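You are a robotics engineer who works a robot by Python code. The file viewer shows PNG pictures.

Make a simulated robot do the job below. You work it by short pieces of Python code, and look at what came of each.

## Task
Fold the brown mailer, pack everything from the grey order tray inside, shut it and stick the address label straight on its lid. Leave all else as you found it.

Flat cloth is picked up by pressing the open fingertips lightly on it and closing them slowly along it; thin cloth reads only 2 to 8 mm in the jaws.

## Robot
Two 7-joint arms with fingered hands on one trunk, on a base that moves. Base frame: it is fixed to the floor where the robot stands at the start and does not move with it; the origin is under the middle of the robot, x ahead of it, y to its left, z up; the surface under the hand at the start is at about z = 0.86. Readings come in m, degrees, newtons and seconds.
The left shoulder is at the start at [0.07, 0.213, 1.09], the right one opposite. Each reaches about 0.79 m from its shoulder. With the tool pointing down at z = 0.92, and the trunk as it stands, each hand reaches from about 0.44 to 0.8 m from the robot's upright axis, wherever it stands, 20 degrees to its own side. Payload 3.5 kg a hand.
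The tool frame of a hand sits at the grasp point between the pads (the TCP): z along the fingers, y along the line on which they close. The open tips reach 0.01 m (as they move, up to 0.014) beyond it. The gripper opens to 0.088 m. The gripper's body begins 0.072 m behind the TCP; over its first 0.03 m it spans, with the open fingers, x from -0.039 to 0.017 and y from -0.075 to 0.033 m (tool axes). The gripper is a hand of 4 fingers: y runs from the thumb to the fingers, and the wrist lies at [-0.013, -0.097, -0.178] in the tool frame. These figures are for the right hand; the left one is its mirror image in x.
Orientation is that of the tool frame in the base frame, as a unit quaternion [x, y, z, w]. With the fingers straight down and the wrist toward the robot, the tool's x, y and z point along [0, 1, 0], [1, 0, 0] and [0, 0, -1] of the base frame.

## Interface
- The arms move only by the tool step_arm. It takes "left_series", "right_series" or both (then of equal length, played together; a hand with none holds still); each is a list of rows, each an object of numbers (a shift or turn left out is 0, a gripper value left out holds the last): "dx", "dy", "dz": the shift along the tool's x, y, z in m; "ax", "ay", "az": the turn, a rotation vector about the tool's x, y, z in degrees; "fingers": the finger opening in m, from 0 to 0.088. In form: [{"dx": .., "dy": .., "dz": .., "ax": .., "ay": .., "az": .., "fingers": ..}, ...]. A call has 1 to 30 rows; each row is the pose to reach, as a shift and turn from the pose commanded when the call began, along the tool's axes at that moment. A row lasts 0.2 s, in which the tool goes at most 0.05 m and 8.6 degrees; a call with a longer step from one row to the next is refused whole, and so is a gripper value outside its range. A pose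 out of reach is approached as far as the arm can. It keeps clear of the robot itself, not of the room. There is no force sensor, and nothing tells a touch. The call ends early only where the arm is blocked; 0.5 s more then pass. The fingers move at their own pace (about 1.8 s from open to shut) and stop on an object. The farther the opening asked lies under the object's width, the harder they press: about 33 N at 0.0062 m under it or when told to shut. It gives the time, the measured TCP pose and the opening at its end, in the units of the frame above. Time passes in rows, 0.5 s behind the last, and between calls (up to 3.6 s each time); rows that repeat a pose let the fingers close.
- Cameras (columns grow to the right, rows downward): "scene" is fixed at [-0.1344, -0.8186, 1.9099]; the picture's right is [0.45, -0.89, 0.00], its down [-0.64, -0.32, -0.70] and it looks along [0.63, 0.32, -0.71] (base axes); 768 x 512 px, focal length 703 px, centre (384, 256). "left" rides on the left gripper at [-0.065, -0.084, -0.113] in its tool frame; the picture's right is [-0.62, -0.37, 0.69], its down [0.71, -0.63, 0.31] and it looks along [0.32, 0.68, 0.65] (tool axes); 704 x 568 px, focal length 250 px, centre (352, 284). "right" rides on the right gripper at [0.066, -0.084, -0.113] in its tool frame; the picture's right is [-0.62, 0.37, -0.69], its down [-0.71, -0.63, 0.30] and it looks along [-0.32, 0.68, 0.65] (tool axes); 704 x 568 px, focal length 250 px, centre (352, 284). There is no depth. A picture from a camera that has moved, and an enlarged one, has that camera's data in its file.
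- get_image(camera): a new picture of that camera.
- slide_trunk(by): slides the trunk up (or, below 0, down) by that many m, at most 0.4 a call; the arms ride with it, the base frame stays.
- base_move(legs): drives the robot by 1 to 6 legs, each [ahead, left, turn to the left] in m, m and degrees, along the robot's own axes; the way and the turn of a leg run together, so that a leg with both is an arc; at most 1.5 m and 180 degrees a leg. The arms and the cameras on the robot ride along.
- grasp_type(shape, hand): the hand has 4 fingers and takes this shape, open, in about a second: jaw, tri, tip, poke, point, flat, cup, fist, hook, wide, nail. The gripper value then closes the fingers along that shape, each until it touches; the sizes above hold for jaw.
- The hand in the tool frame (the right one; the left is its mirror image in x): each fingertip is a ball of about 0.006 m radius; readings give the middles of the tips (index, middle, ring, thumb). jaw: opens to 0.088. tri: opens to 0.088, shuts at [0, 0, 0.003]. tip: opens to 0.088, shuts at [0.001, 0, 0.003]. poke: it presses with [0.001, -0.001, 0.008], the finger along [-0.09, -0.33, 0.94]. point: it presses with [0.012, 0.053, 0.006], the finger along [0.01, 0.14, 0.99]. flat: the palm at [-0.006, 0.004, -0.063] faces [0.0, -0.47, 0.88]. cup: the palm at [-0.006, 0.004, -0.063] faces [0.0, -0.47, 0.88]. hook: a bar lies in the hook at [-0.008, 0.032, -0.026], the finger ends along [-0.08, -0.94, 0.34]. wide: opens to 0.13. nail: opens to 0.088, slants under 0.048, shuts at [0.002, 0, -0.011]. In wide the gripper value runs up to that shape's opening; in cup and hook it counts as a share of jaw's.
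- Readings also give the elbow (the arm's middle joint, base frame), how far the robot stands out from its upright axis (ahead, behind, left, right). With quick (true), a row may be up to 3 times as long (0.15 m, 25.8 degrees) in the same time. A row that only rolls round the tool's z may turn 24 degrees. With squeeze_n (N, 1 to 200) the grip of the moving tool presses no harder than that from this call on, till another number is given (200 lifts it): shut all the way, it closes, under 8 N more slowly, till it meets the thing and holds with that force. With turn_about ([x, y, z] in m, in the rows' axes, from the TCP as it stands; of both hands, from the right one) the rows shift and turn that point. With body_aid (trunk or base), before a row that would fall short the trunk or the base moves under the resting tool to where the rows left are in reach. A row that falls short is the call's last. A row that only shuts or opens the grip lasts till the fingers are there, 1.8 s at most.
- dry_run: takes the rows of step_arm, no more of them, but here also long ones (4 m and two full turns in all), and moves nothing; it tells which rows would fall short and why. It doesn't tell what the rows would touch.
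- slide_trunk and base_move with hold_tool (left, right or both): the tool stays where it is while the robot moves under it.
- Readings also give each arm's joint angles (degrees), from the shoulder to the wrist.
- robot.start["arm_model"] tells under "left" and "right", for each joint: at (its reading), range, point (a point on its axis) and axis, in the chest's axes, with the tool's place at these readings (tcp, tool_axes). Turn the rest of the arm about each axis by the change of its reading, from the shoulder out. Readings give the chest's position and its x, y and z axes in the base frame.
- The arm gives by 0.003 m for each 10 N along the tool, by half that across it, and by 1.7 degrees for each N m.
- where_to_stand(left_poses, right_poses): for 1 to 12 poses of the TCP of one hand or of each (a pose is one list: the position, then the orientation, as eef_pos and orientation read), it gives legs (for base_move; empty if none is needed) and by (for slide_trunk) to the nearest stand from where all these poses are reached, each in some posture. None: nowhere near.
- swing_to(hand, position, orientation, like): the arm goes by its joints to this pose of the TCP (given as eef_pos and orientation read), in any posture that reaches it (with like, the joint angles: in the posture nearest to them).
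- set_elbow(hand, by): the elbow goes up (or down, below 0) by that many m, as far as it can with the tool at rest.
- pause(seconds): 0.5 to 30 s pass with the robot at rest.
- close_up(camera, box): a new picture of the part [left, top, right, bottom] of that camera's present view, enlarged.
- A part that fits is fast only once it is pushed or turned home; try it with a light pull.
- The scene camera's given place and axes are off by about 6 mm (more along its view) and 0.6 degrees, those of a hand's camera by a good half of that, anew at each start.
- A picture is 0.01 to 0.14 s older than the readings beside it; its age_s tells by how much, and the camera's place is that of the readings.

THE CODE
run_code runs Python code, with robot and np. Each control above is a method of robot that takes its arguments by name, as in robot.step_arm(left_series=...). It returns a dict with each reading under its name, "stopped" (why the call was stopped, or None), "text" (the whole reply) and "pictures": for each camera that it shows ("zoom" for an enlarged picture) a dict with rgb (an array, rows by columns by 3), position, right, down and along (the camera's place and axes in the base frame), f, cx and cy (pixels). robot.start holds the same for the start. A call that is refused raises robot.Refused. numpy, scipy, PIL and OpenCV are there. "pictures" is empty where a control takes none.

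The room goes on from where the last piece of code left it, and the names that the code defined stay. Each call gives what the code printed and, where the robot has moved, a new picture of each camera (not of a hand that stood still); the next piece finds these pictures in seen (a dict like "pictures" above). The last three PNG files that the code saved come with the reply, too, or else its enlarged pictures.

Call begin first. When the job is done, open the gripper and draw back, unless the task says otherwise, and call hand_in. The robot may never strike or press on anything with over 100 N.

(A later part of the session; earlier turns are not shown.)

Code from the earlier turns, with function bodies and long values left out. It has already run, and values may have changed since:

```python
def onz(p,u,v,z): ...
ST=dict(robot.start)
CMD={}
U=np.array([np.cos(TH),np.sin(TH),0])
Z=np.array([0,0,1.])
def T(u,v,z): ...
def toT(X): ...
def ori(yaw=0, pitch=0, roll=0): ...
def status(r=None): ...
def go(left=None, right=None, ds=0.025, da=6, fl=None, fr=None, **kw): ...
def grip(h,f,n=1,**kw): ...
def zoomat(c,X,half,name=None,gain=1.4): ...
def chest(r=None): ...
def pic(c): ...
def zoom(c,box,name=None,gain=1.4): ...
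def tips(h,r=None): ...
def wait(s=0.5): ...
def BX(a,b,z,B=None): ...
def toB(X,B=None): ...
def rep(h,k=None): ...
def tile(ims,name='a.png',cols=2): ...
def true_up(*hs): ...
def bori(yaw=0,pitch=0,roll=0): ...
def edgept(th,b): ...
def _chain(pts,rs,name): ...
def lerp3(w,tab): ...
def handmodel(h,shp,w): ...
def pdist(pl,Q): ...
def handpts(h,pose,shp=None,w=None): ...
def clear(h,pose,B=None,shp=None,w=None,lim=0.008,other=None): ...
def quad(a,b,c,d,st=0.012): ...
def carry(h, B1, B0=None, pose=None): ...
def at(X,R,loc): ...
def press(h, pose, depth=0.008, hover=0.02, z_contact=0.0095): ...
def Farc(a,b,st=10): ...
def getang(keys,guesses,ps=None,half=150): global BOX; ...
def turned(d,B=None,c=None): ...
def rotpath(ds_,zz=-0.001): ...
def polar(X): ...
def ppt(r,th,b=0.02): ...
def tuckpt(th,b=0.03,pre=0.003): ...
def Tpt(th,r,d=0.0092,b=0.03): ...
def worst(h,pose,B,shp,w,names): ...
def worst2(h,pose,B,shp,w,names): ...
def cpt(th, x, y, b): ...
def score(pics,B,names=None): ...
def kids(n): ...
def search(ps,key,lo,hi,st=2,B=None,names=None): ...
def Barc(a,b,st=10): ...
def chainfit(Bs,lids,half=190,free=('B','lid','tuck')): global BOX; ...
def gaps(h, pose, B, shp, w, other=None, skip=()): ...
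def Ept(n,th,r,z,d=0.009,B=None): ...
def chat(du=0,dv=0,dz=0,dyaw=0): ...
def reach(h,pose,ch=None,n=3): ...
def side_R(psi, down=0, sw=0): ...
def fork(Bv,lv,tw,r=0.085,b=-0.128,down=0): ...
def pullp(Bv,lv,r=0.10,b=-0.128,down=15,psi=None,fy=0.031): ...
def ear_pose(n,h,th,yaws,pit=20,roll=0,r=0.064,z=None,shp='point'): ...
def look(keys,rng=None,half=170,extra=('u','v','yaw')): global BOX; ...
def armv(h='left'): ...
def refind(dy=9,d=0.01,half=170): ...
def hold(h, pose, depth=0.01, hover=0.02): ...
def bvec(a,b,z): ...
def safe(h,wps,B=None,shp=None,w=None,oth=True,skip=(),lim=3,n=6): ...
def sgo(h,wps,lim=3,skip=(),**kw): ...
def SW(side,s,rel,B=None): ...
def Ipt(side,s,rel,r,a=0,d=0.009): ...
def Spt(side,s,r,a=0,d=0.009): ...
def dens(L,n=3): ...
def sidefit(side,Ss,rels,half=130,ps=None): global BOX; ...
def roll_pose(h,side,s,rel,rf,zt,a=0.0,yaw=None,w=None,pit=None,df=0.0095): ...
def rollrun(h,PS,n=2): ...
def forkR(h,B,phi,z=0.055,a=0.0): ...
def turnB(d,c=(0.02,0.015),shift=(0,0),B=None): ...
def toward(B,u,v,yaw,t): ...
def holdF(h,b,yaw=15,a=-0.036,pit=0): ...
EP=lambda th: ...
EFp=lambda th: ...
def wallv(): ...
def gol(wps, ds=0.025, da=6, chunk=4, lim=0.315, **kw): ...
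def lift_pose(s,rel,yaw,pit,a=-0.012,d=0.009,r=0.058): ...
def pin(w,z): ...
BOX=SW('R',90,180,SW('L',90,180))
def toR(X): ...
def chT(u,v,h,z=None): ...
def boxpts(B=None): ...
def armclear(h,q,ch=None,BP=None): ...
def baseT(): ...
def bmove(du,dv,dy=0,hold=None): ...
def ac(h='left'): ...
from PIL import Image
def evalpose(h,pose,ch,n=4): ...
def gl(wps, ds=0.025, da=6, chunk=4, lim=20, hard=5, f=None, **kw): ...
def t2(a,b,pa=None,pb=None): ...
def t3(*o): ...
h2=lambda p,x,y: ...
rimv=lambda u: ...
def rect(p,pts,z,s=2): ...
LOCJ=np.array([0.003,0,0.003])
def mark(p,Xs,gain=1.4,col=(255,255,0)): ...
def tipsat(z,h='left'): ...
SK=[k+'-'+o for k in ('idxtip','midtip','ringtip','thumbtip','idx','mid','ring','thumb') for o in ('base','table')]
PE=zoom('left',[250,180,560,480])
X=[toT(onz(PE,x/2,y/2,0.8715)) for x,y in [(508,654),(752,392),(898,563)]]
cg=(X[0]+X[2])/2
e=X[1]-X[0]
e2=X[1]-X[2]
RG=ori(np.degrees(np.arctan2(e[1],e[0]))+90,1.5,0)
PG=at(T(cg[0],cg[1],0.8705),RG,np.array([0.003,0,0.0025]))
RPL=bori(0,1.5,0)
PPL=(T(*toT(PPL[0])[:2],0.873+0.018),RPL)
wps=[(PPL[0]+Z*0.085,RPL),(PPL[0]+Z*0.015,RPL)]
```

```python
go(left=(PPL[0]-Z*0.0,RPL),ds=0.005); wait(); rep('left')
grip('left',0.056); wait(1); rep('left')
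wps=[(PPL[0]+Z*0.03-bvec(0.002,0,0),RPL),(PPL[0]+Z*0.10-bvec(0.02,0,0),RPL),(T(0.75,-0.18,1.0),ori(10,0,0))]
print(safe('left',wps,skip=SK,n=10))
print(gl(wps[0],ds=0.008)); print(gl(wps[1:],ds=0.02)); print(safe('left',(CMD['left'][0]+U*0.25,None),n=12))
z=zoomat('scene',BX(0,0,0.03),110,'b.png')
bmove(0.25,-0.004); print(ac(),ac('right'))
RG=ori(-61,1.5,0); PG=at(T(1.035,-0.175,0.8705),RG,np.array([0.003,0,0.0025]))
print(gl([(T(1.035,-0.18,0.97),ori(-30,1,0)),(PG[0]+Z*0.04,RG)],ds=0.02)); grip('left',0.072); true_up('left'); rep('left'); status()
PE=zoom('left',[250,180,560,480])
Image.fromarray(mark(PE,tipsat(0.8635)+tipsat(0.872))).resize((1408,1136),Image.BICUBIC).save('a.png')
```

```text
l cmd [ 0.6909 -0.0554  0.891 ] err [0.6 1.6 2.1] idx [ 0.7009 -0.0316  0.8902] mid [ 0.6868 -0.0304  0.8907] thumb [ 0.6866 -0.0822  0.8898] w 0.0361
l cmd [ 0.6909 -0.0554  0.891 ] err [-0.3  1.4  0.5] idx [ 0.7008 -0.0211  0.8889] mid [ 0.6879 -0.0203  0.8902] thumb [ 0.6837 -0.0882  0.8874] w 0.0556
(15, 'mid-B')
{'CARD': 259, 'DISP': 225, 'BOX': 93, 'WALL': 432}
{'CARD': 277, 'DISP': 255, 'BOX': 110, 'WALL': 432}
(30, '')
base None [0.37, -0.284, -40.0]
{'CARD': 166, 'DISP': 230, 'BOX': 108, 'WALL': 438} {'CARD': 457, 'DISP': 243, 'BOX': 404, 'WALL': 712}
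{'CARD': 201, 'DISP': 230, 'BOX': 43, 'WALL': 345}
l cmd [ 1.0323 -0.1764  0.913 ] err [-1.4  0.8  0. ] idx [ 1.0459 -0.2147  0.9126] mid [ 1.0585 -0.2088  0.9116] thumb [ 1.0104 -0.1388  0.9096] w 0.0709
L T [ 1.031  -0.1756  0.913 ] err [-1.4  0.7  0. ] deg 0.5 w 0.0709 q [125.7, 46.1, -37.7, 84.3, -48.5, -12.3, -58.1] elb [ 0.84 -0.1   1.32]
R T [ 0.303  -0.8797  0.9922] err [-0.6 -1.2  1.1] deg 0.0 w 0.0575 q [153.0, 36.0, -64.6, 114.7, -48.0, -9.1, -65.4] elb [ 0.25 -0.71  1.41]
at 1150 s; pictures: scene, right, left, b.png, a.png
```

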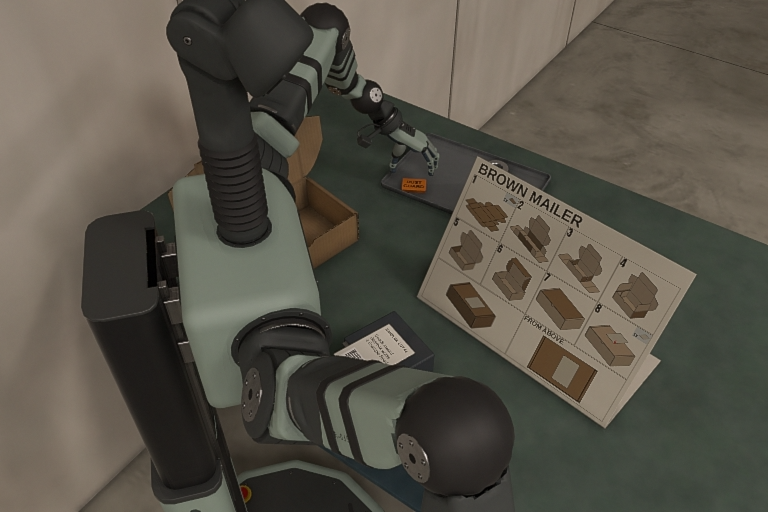

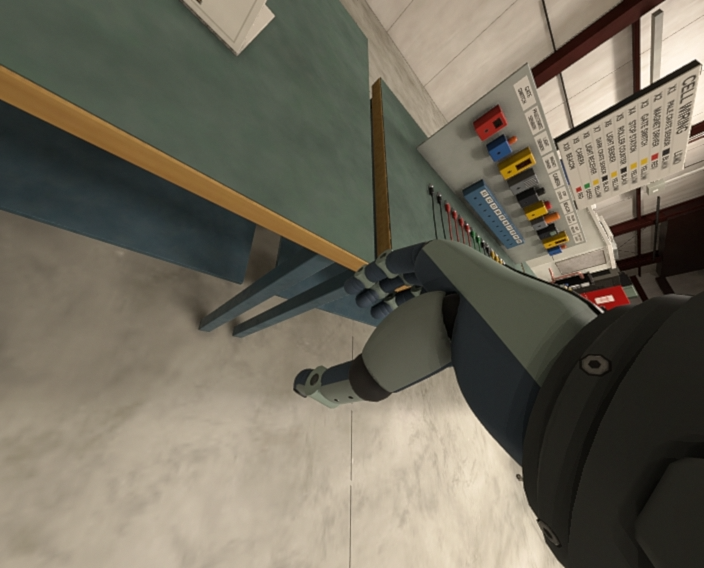

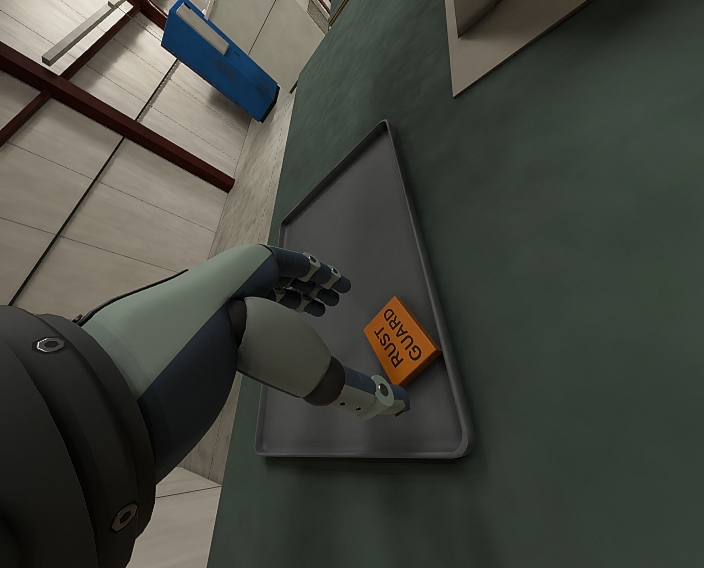

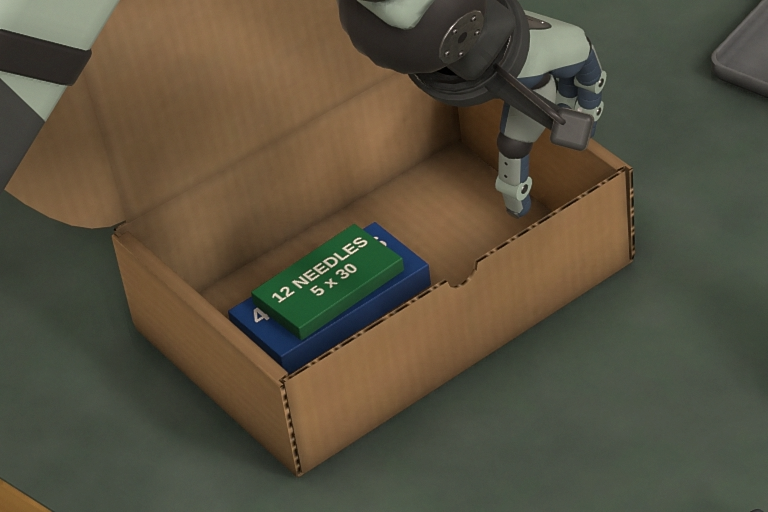

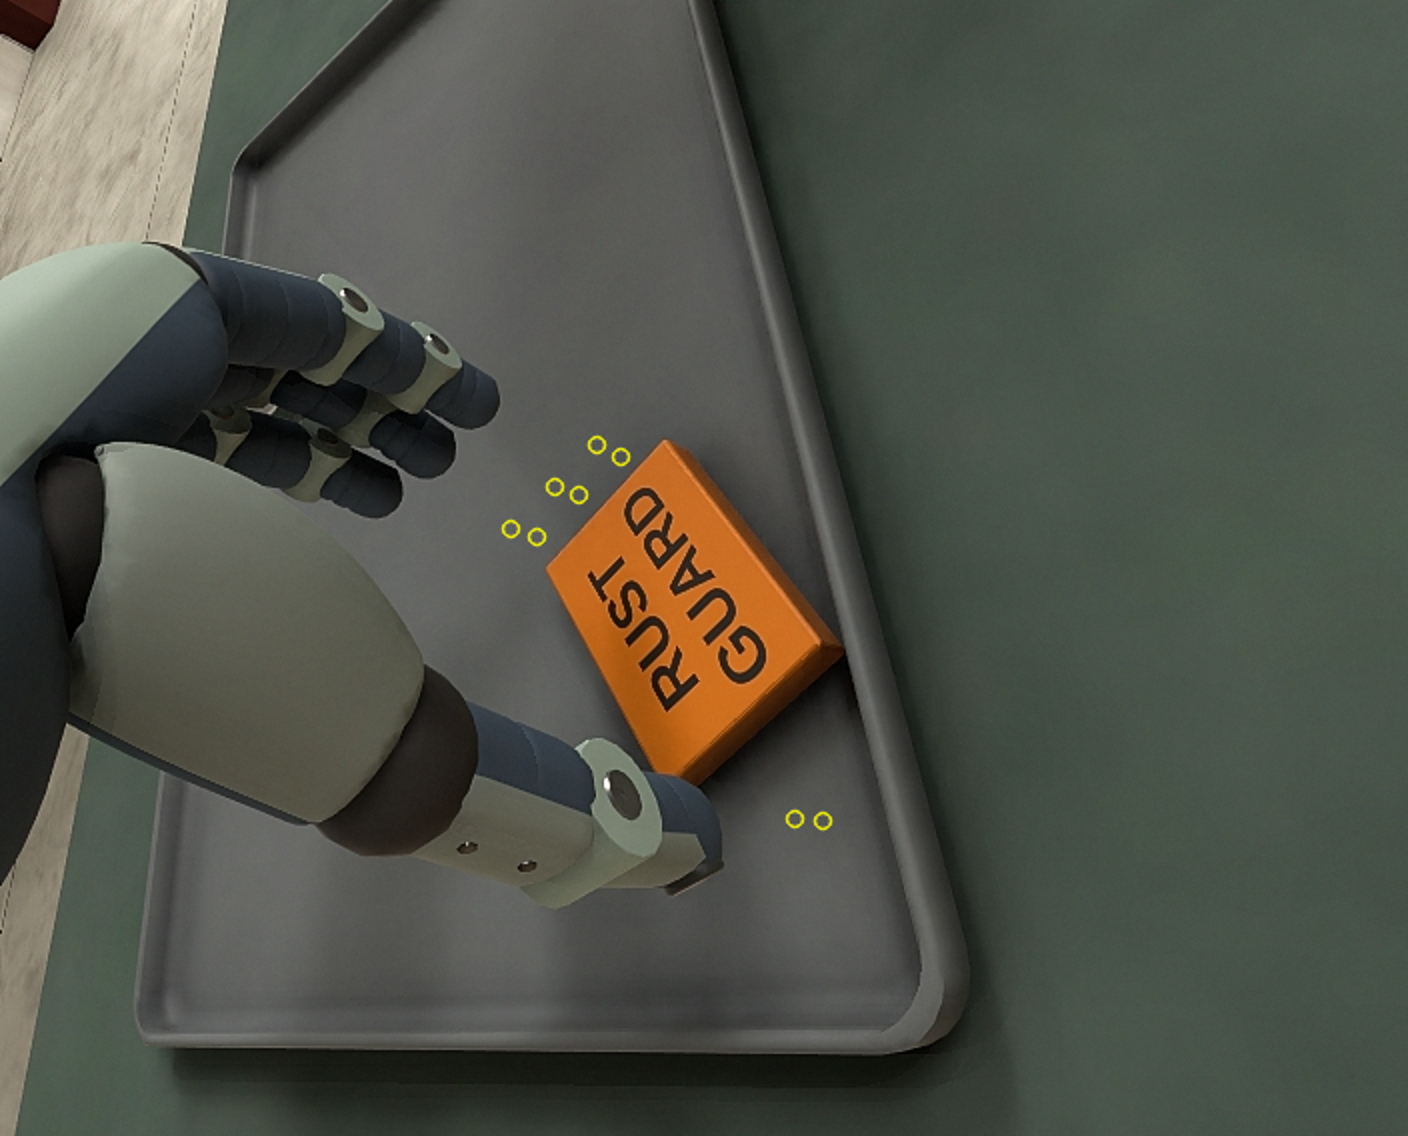

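```python
X=[toT(onz(PE,x/2,y/2,0.8705)) for x,y in [(547,568),(666,440),(822,646)]]
cg=(X[0]+X[2])/2; e=X[1]-X[2]; e2=X[1]-X[0]; yw=np.degrees(np.arctan2(e[1],e[0])); print(cg,np.linalg.norm(e),np.linalg.norm(e2),yw)
RG=ori(yw,0.5,0); PG=at(T(cg[0],cg[1],0.870),RG,np.array([0.003,0,0.0025]))
print(gl((PG[0]+Z*0.018,RG),ds=0.012)); true_up('left'); rep('left')
print(gl(PG,ds=0.005)); wait(); rep('left')
grip('left',0.0,squeeze_n=10); wait(1); rep('left')
go(left=(CMD['left'][0]+Z*0.02,RG),ds=0.006); wait(); rep('left')
tile([mark(zoom('left',[250,180,560,480]),[]),mark(zoom('scene',[350,110,530,230]),[])])
```

```text
[ 1.0323 -0.1777  0.8705] 0.053304006647997844 0.039037340842952684 -59.98576057518764
{'CARD': 271, 'DISP': 230, 'BOX': 30, 'WALL': 348}
l cmd [ 1.0297 -0.1791  0.8905] err [ 1.3  0.9 -0.6] idx [ 1.047  -0.2168  0.8886] mid [ 1.0595 -0.2106  0.8875] thumb [ 1.0093 -0.1419  0.8875] w 0.0709
{'CARD': 266, 'DISP': 230, 'BOX': 21, 'WALL': 351}
l cmd [ 1.0297 -0.1791  0.8725] err [2.2 0.2 1.1] idx [ 1.0479 -0.2175  0.8723] mid [ 1.0607 -0.2111  0.8703] thumb [ 1.0108 -0.143   0.8706] w 0.0706
l cmd [ 1.0297 -0.1791  0.8725] err [1.5 0.7 1.6] idx [ 1.0409 -0.206   0.8713] mid [ 1.0537 -0.1992  0.8721] thumb [ 1.0143 -0.1504  0.8716] w 0.0488
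l cmd [ 1.0297 -0.1791  0.8925] err [ 2.8  2.3 -1.2] idx [ 1.0422 -0.2044  0.8885] mid [ 1.0561 -0.1964  0.889 ] thumb [ 1.0159 -0.1488  0.888 ] w 0.0489
at 1157 s; pictures: scene, left, a.png
```

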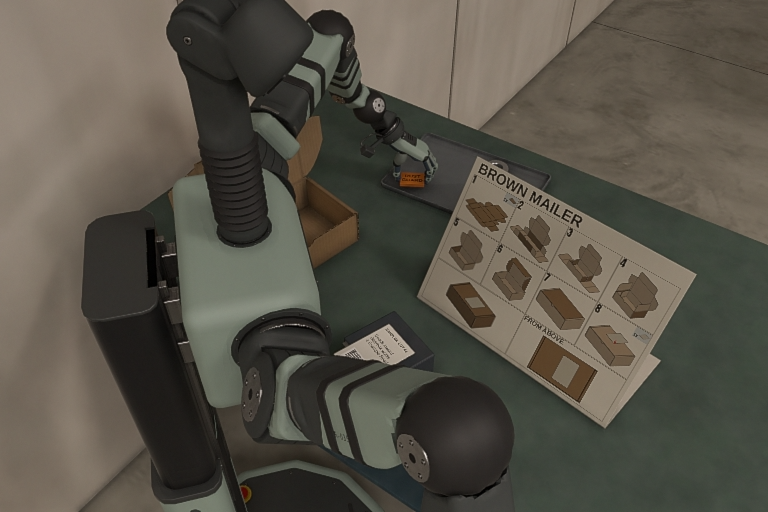

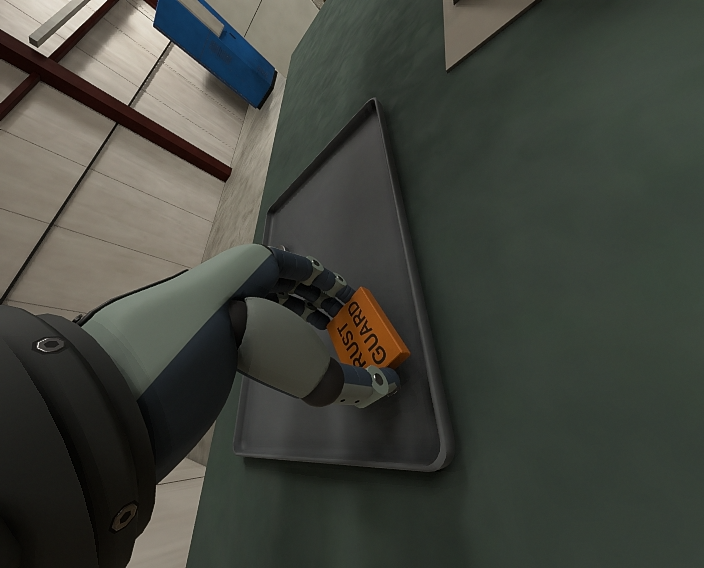

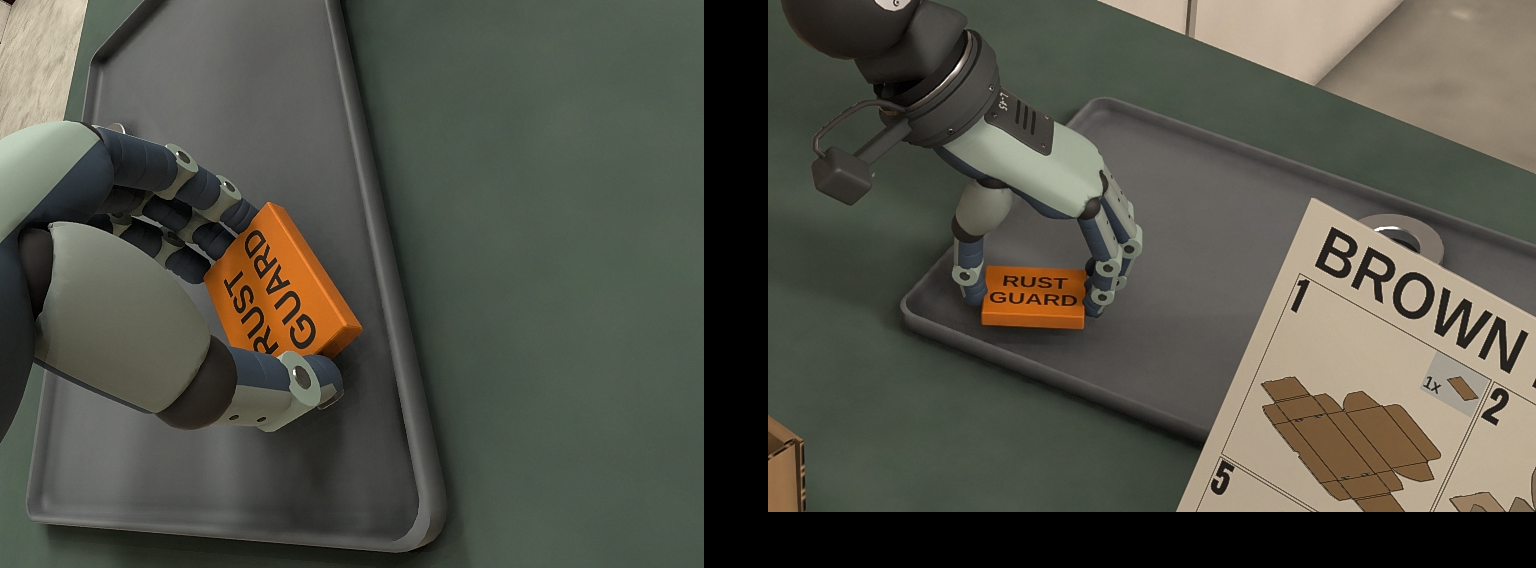

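```python
print(gl([(CMD['left'][0]+Z*0.04,None),(T(1.04,-0.2,0.98),ori(-20,0.5,0)),(T(1.03,-0.17,0.99),ori(35,0.5,0))],ds=0.02,da=5))
print(safe('left',(CMD['left'][0]-U*0.2,None),n=12))
bmove(-0.2,0.003); print(ac())
RPL=bori(0,0.5,0); PPL=at(BX(0.014,-0.063,0.0),RPL,LOCJ); PPL=(T(*toT(PPL[0])[:2],0.8735),RPL)
wps=[(PPL[0]+Z*0.10,RPL),(PPL[0]+Z*0.015,RPL)]
print(safe('left',wps,skip=SK,n=10),gaps('left',PPL,BOX,'jaw',0.064,skip=SK))
print(gl(wps[0],ds=0.02,da=5)); true_up('left')
print(gl(wps[1],ds=0.012)); true_up('left'); rep('left')
tile([mark(zoom('left',[250,180,560,480]),[]),mark(zoomat('scene',BX(0,0,0.03),90),[])])
```

```text
{'CARD': 128, 'DISP': 231, 'BOX': 71, 'WALL': 369}
(30, '')
base None [0.173, -0.285, -39.8]
{'CARD': 194, 'DISP': 257, 'BOX': 134, 'WALL': 436}
(25, 'ring-B') (12, 'ring-B')
{'CARD': 204, 'DISP': 261, 'BOX': 85, 'WALL': 435}
{'CARD': 185, 'DISP': 214, 'BOX': 84, 'WALL': 436}
l cmd [ 0.782  -0.074   0.8885] err [ 0.7  2.4 -0.9] idx [ 0.7884 -0.0702  0.8842] mid [ 0.7731 -0.0681  0.8849] thumb [ 0.7813 -0.0735  0.8856] w 0.0
at 1175 s; pictures: scene, right, left, a.png
```

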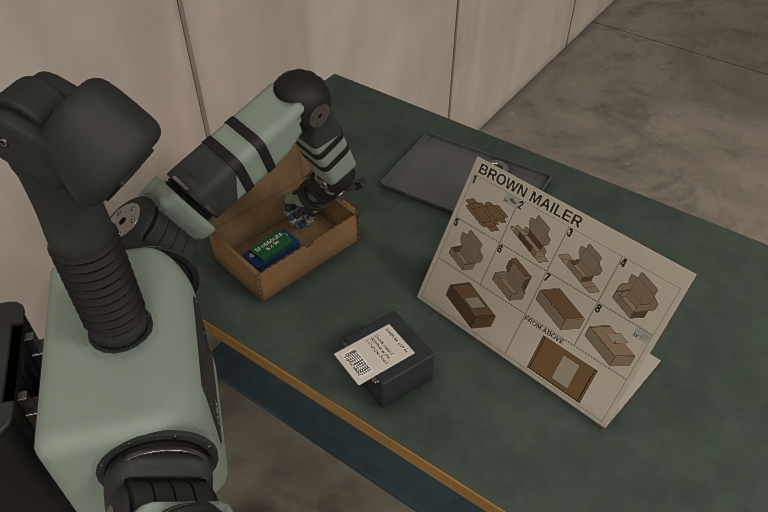

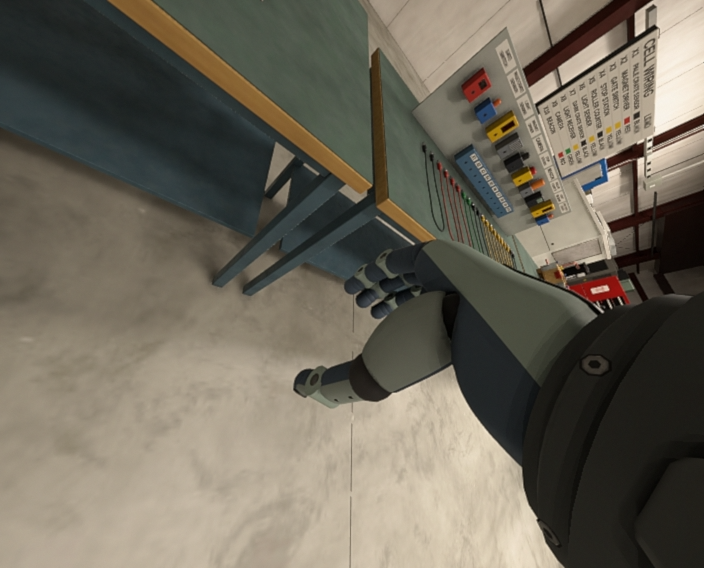

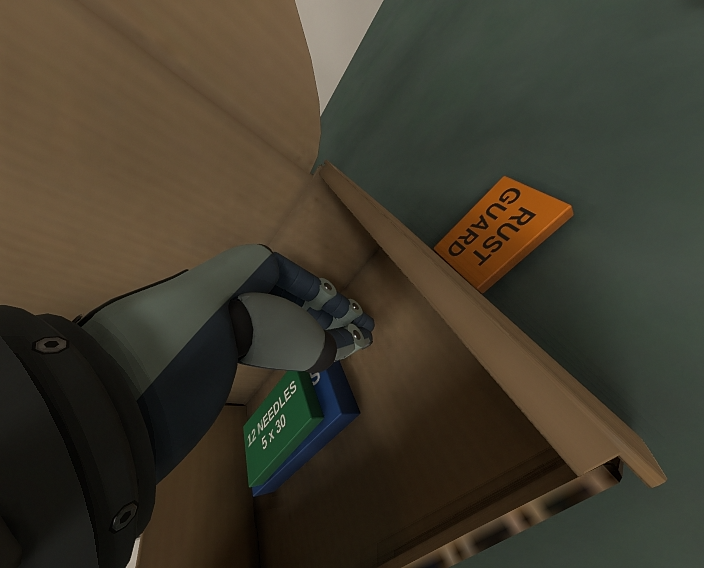

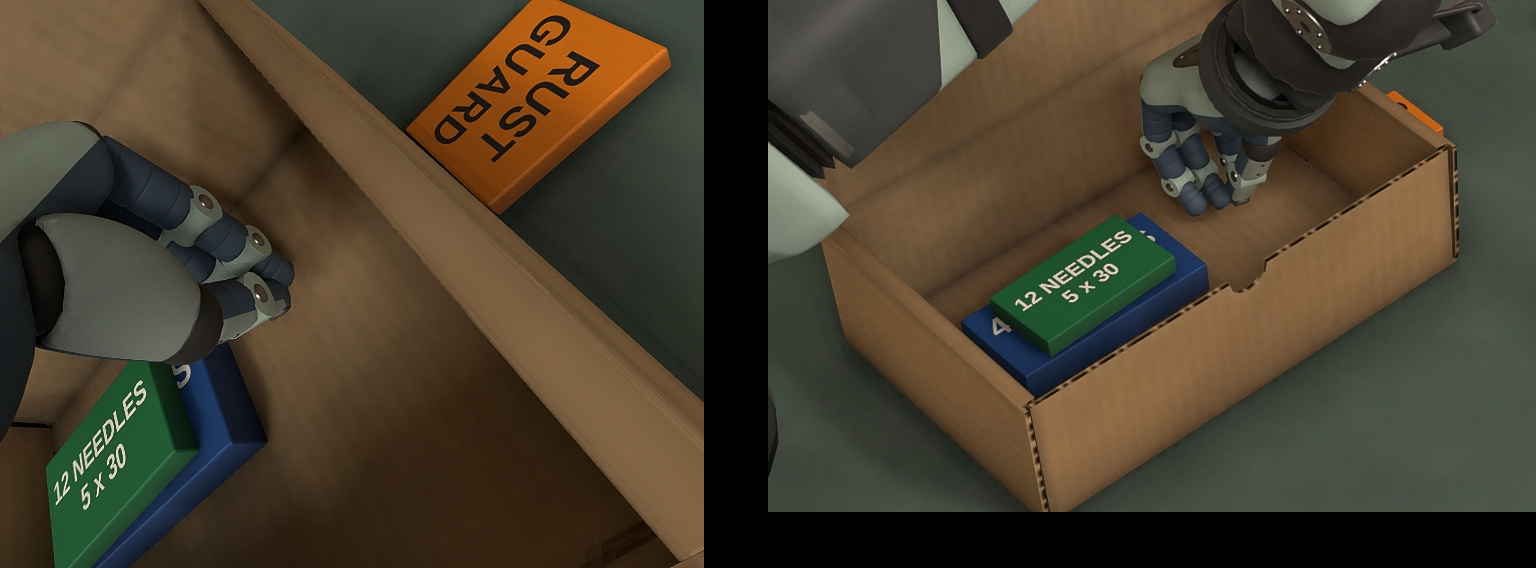

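```python
PF=zoom('left',[400,150,620,330]); Image.fromarray(mark(PF,[])).save('b.png')
PF0=pic('left')
X=[onz(PF0,x,y,0.868) for x,y in [(505,177),(572,206),(484,288),(434,246)]]
print([toB(x).round(4) for x in X],[toT(x).round(4) for x in X])
wps=[(PPL[0]+Z*0.11,RPL),(T(0.86,-0.15,0.99),bori(-20))]
print(safe('left',wps,skip=SK,n=10)); print(gl(wps,ds=0.02)); grip('left',0.06); wait(1)
PG0=pic('left'); Image.fromarray(mark(zoom('left',[250,180,560,480]),[])).resize((1408,1136),Image.BICUBIC).save('a.png')
```

```text
[array([ 0.03  , -0.1851,  0.005 ]), array([-0.0083, -0.1848,  0.005 ]), array([-0.0094, -0.1343,  0.005 ]), array([ 0.0328, -0.1334,  0.005 ])] [array([ 0.9019, -0.0814,  0.868 ]), array([ 0.8942, -0.119 ,  0.868 ]), array([ 0.8445, -0.1102,  0.868 ]), array([ 0.8518, -0.0686,  0.868 ])]
(30, '')
{'CARD': 157, 'DISP': 269, 'BOX': 84, 'WALL': 436}
at 1181 s; pictures: scene, left, b.png, a.png
```

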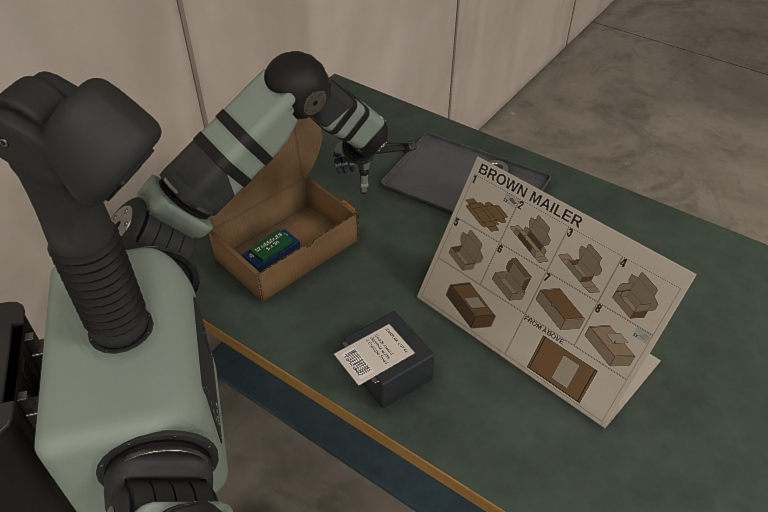

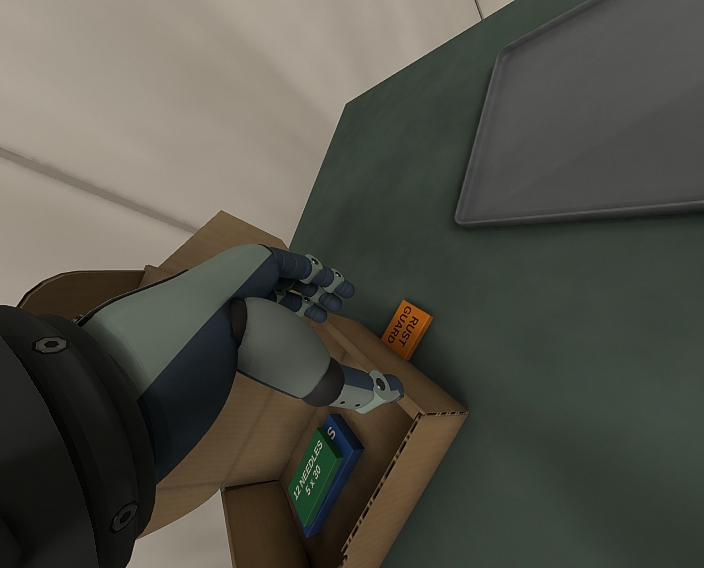

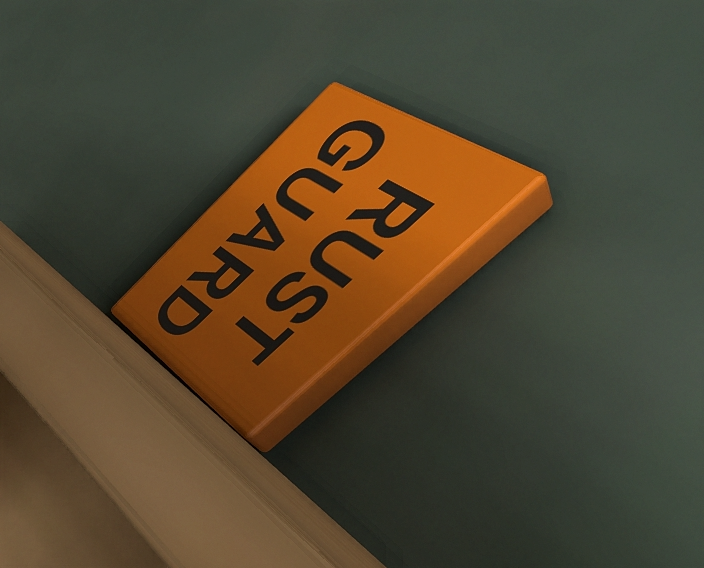

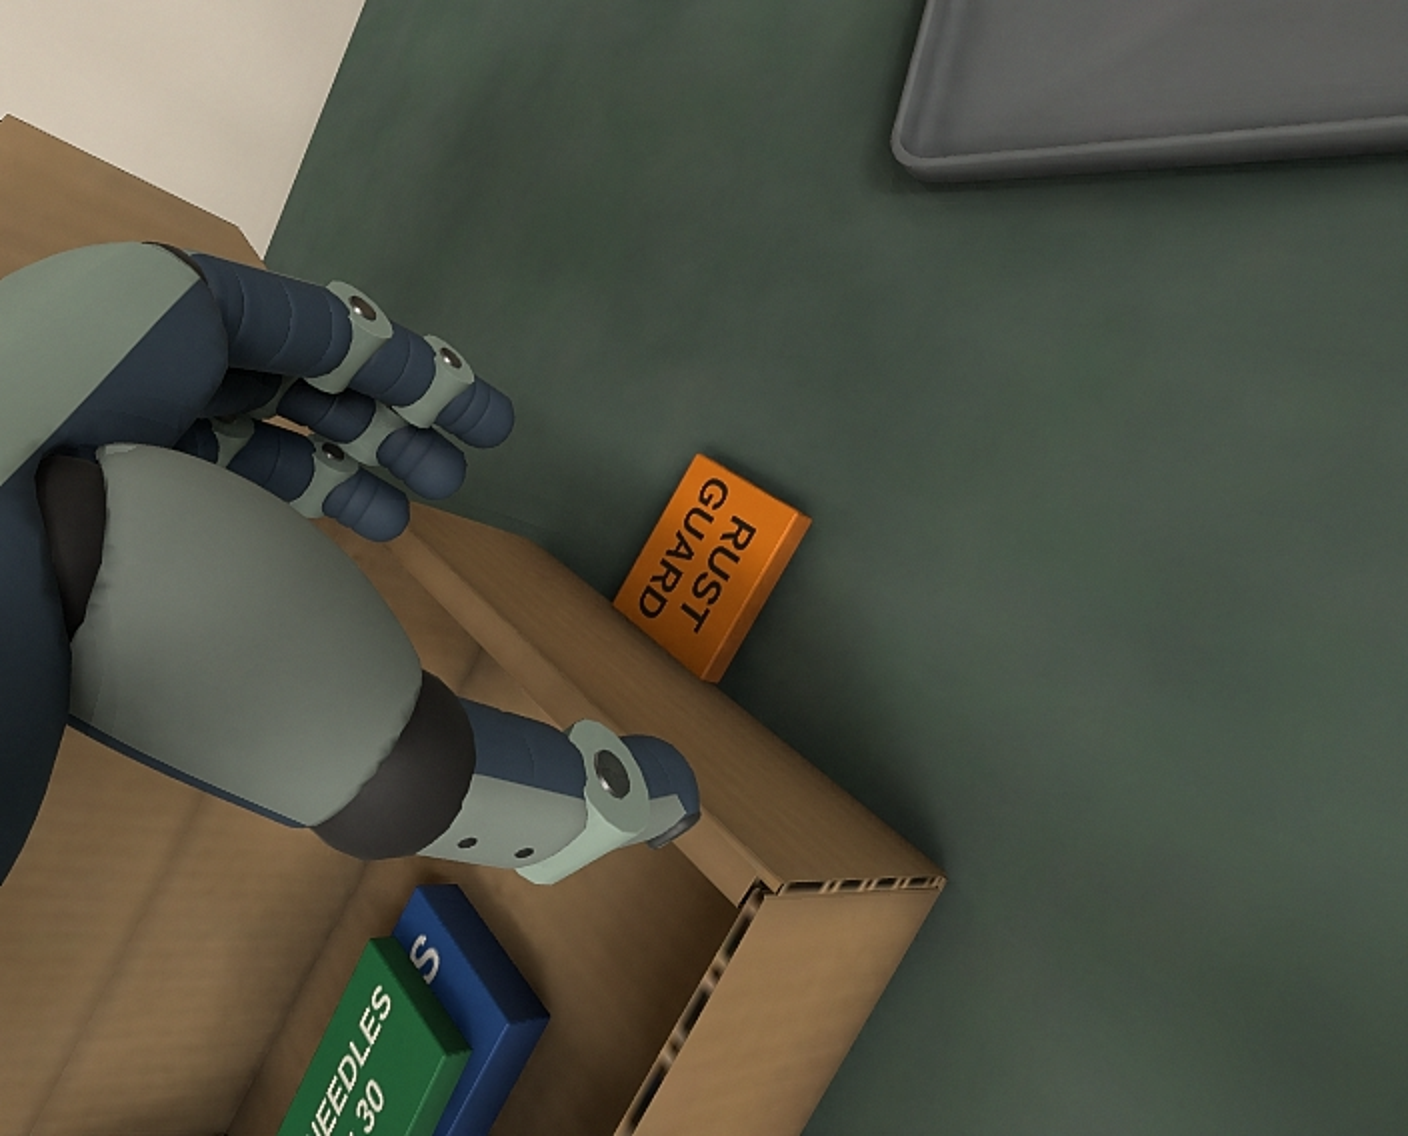

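```python
PE=zoom('left',[250,180,560,480])
X=[toB(onz(PE,x/2,y/2,0.8675)) for x,y in [(699,454),(799,512),(703,678),(613,601)]]; print(np.round(X,4))
RG=bori(0,1,5); PG=at(BX(0.011,-0.163,0.8665-0.863),RG,np.array([0.003,0,0.0025]))
wps=[(PG[0]+Z*0.11,RG),(PG[0]+Z*0.02,RG)]
print(safe('left',wps,skip=SK,n=10),clear('left',PG,BOX,'jaw',0.06,lim=0.012),evalpose('left',PG,chest(),1))
print(gl(wps[0],ds=0.02,da=5)); true_up('left')
print(gl(wps[1],ds=0.012)); true_up('left'); rep('left')
PE=zoom('left',[250,180,560,480])
Image.fromarray(mark(PE,tipsat(0.86)+tipsat(0.8675))).resize((1408,1136),Image.BICUBIC).save('a.png')
```

```text
[[ 0.0297 -0.1849  0.0045]
 [-0.0089 -0.1844  0.0045]
 [-0.0077 -0.1314  0.0045]
 [ 0.0319 -0.1324  0.0045]]
(10, 'ringtip-SR') {'palm-eBR': 11, 'ringtip-SR': 10, 'ring-SR': 11, 'palm-SR': 8, 'palm-spR': 9, 'ringtip-table': 5, 'thumbtip-table': 0, 'midtip-table': 1, 'idxtip-table': 0} [(48, [99, 25, -18, 61, 31, -39, 70], [0.65, -0.24, 1.24], {'CARD': 109, 'DISP': 212, 'BOX': 73, 'WALL': 436})]
{'CARD': 140, 'DISP': 278, 'BOX': 111, 'WALL': 437}
{'CARD': 117, 'DISP': 225, 'BOX': 91, 'WALL': 436}
l cmd [ 0.8797 -0.0964  0.8887] err [ 0.3  0.8 -0. ] idx [ 0.8918 -0.0617  0.8854] mid [ 0.8777 -0.0586  0.887 ] thumb [ 0.8719 -0.1318  0.8849] w 0.0619
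at 1189 s; pictures: scene, left, a.png
```

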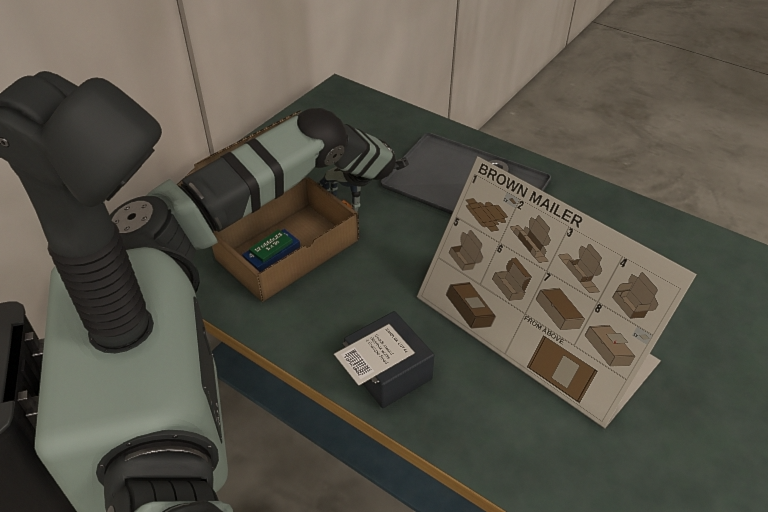

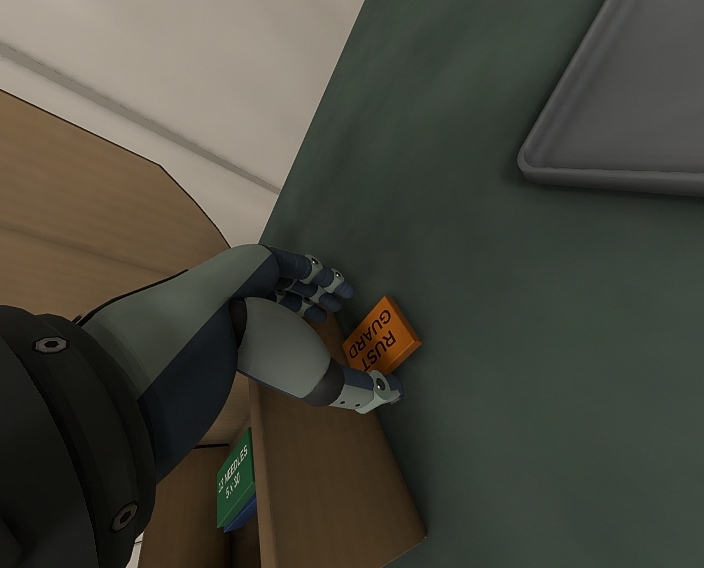

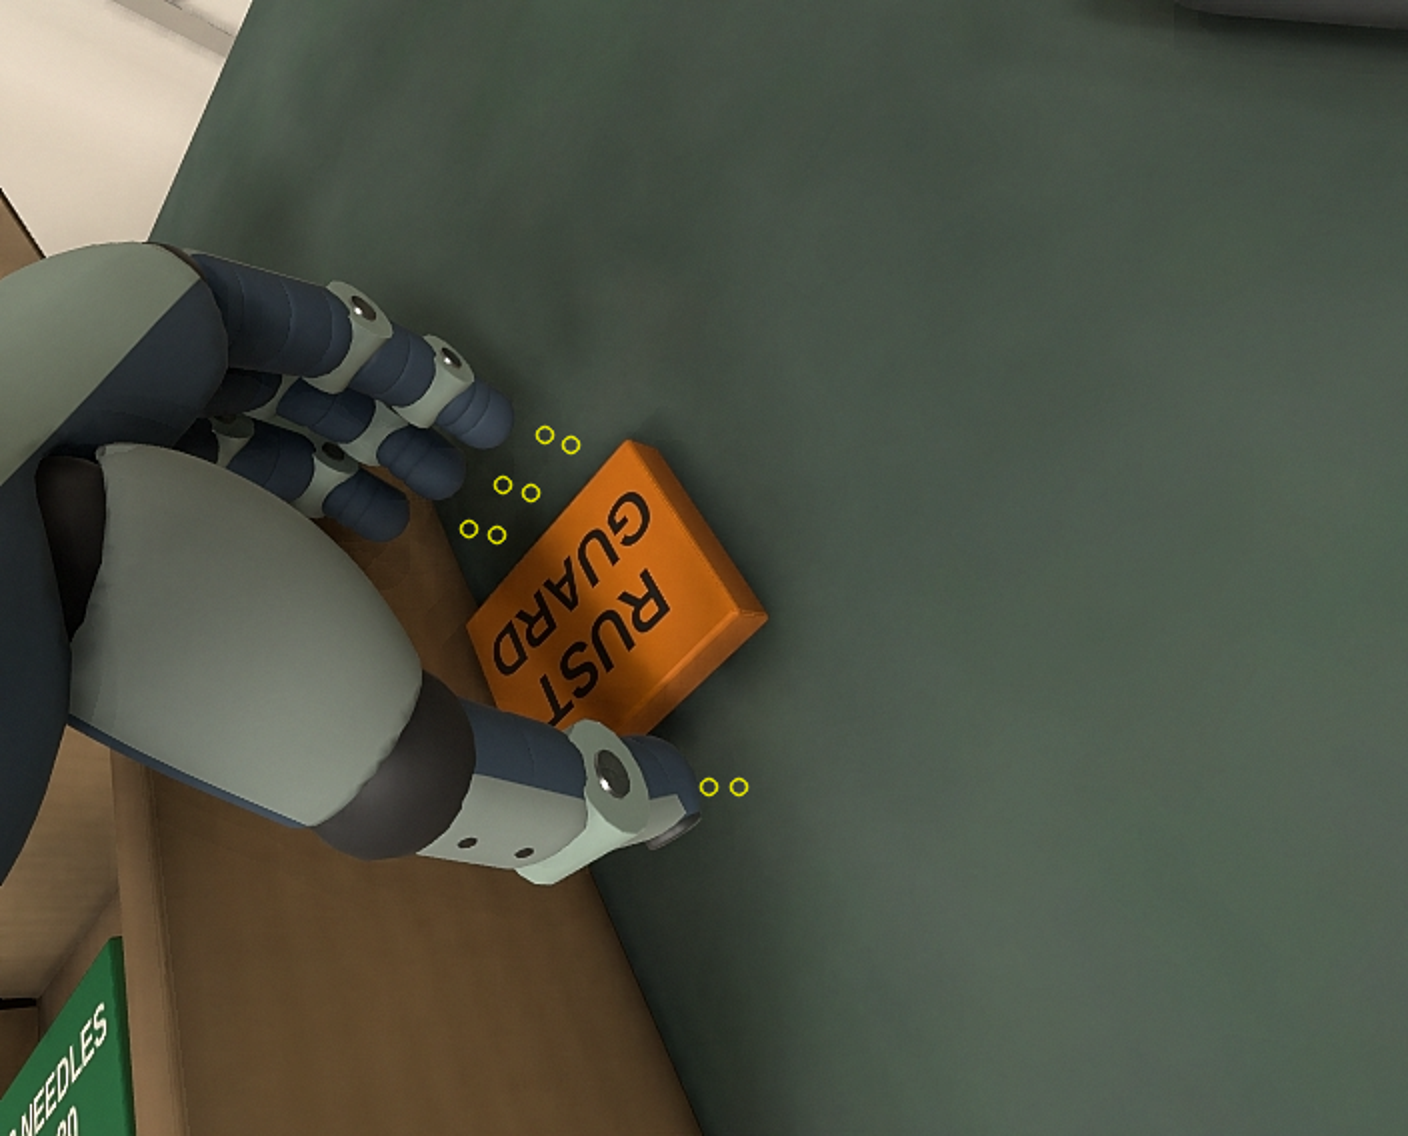

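```python
p1=PG[0]+bvec(0,0.003,0)
for dz in (0.002,-0.0005,-0.002):
    go(left=(p1+Z*dz,RG),ds=0.005); wait(); rep('left')
grip('left',0.0,squeeze_n=12); wait(1); rep('left'); print(tips('left'))
go(left=(CMD['left'][0]+Z*0.02-bvec(0,0.008,0),RG),ds=0.005); wait(); rep('left'); wait(2); rep('left')
Image.fromarray(mark(zoom('left',[290,240,470,420]),[])).save('a.png')
```

```text
l cmd [ 0.8768 -0.0959  0.8707] err [ 1.3 -0.6  1.1] idx [ 0.8899 -0.0625  0.8685] mid [ 0.8758 -0.0594  0.8701] thumb [ 0.87   -0.1326  0.868 ] w 0.0619
l cmd [ 0.8768 -0.0959  0.8682] err [1.  0.9 1.8] idx [ 0.8895 -0.0609  0.8665] mid [ 0.8754 -0.0578  0.868 ] thumb [ 0.8698 -0.1311  0.8664] w 0.0616
l cmd [ 0.8768 -0.0959  0.8667] err [0.5 0.6 3.1] idx [ 0.8889 -0.0613  0.8662] mid [ 0.8748 -0.0582  0.8677] thumb [ 0.8697 -0.1318  0.8675] w 0.0604
l cmd [ 0.8768 -0.0959  0.8667] err [-0.7  0.2  3.2] idx [ 0.8852 -0.0726  0.8659] mid [ 0.8701 -0.0747  0.8668] thumb [ 0.87   -0.127   0.8661] w 0.0393
[[ 0.8852 -0.0726  0.8659]
 [ 0.8701 -0.0747  0.8668]
 [ 0.8565 -0.0746  0.872 ]
 [ 0.87   -0.127   0.8661]]
l cmd [ 0.8846 -0.0974  0.8867] err [ 0.3 -0.3  0.7] idx [ 0.8912 -0.0819  0.884 ] mid [ 0.8782 -0.0776  0.8858] thumb [ 0.8785 -0.1274  0.8836] w 0.0303
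l cmd [ 0.8846 -0.0974  0.8867] err [ 0.2 -0.2  0.6] idx [ 0.893  -0.0817  0.8839] mid [ 0.8793 -0.0783  0.8854] thumb [ 0.8784 -0.1273  0.8835] w 0.0303
at 1198 s; pictures: scene, left, a.png
```

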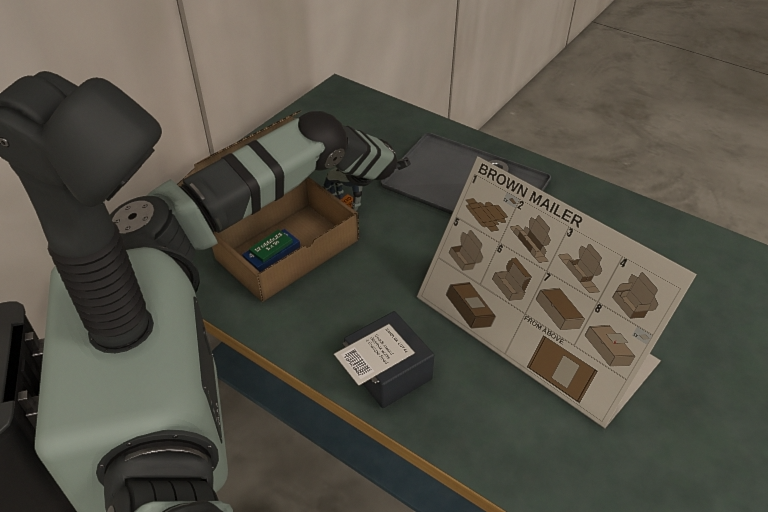

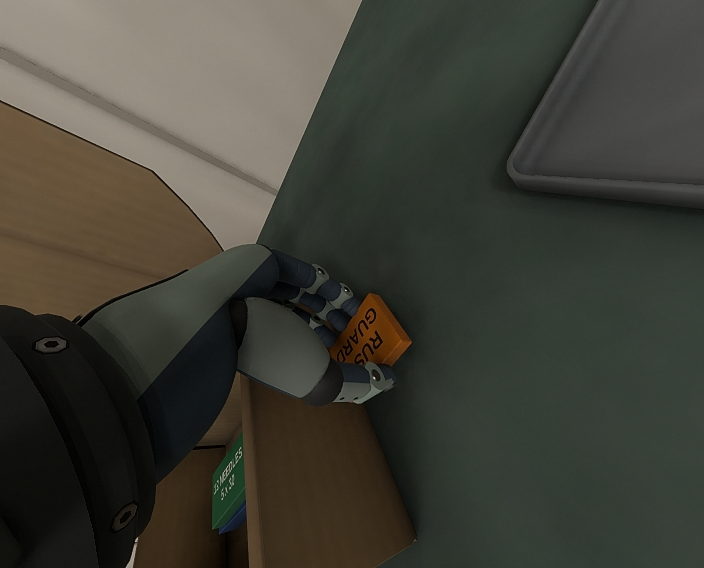

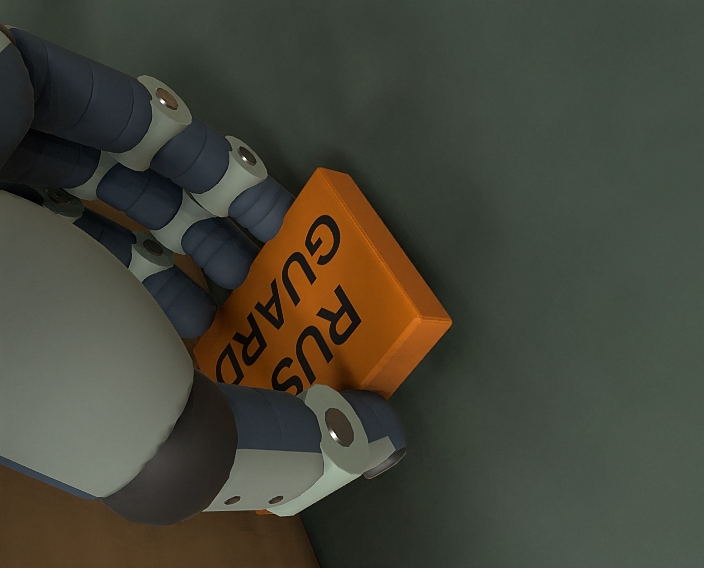

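```python
RPL=RG; PPL=at(BX(0.014,-0.066,0.0),RPL,LOCJ); PPL=(T(*toT(PPL[0])[:2],0.8735),RPL)
p0=CMD['left'][0]
wps=[(T(*toT(p0)[:2],0.958),RG),(T(*toT(PPL[0])[:2],0.958),RG),(PPL[0]+Z*0.006,RPL)]
print(safe('left',wps,skip=SK,n=10))
go(left=wps[0],ds=0.018,squeeze_n=6); print(ST['left_gripper_width'])
if ST['left_gripper_width']>0.026:
    go(left=wps[1],ds=0.018); print(ST['left_gripper_width'],ac())
    go(left=wps[2],ds=0.015); rep('left')
tile([mark(zoom('left',[250,180,560,480]),[]),mark(zoomat('scene',BX(0,0,0.03),90),[])])
```

```text
(10, 'thumbtip-spR')
0.0296
0.0297 {'CARD': 198, 'DISP': 261, 'BOX': 87, 'WALL': 436}
l cmd [ 0.7852 -0.0746  0.8795] err [-0.2 -1.4  0.2] idx [ 0.7932 -0.0601  0.8764] mid [ 0.7791 -0.0558  0.876 ] thumb [ 0.7772 -0.1053  0.8762] w 0.0297
at 1202 s; pictures: scene, left, a.png
```

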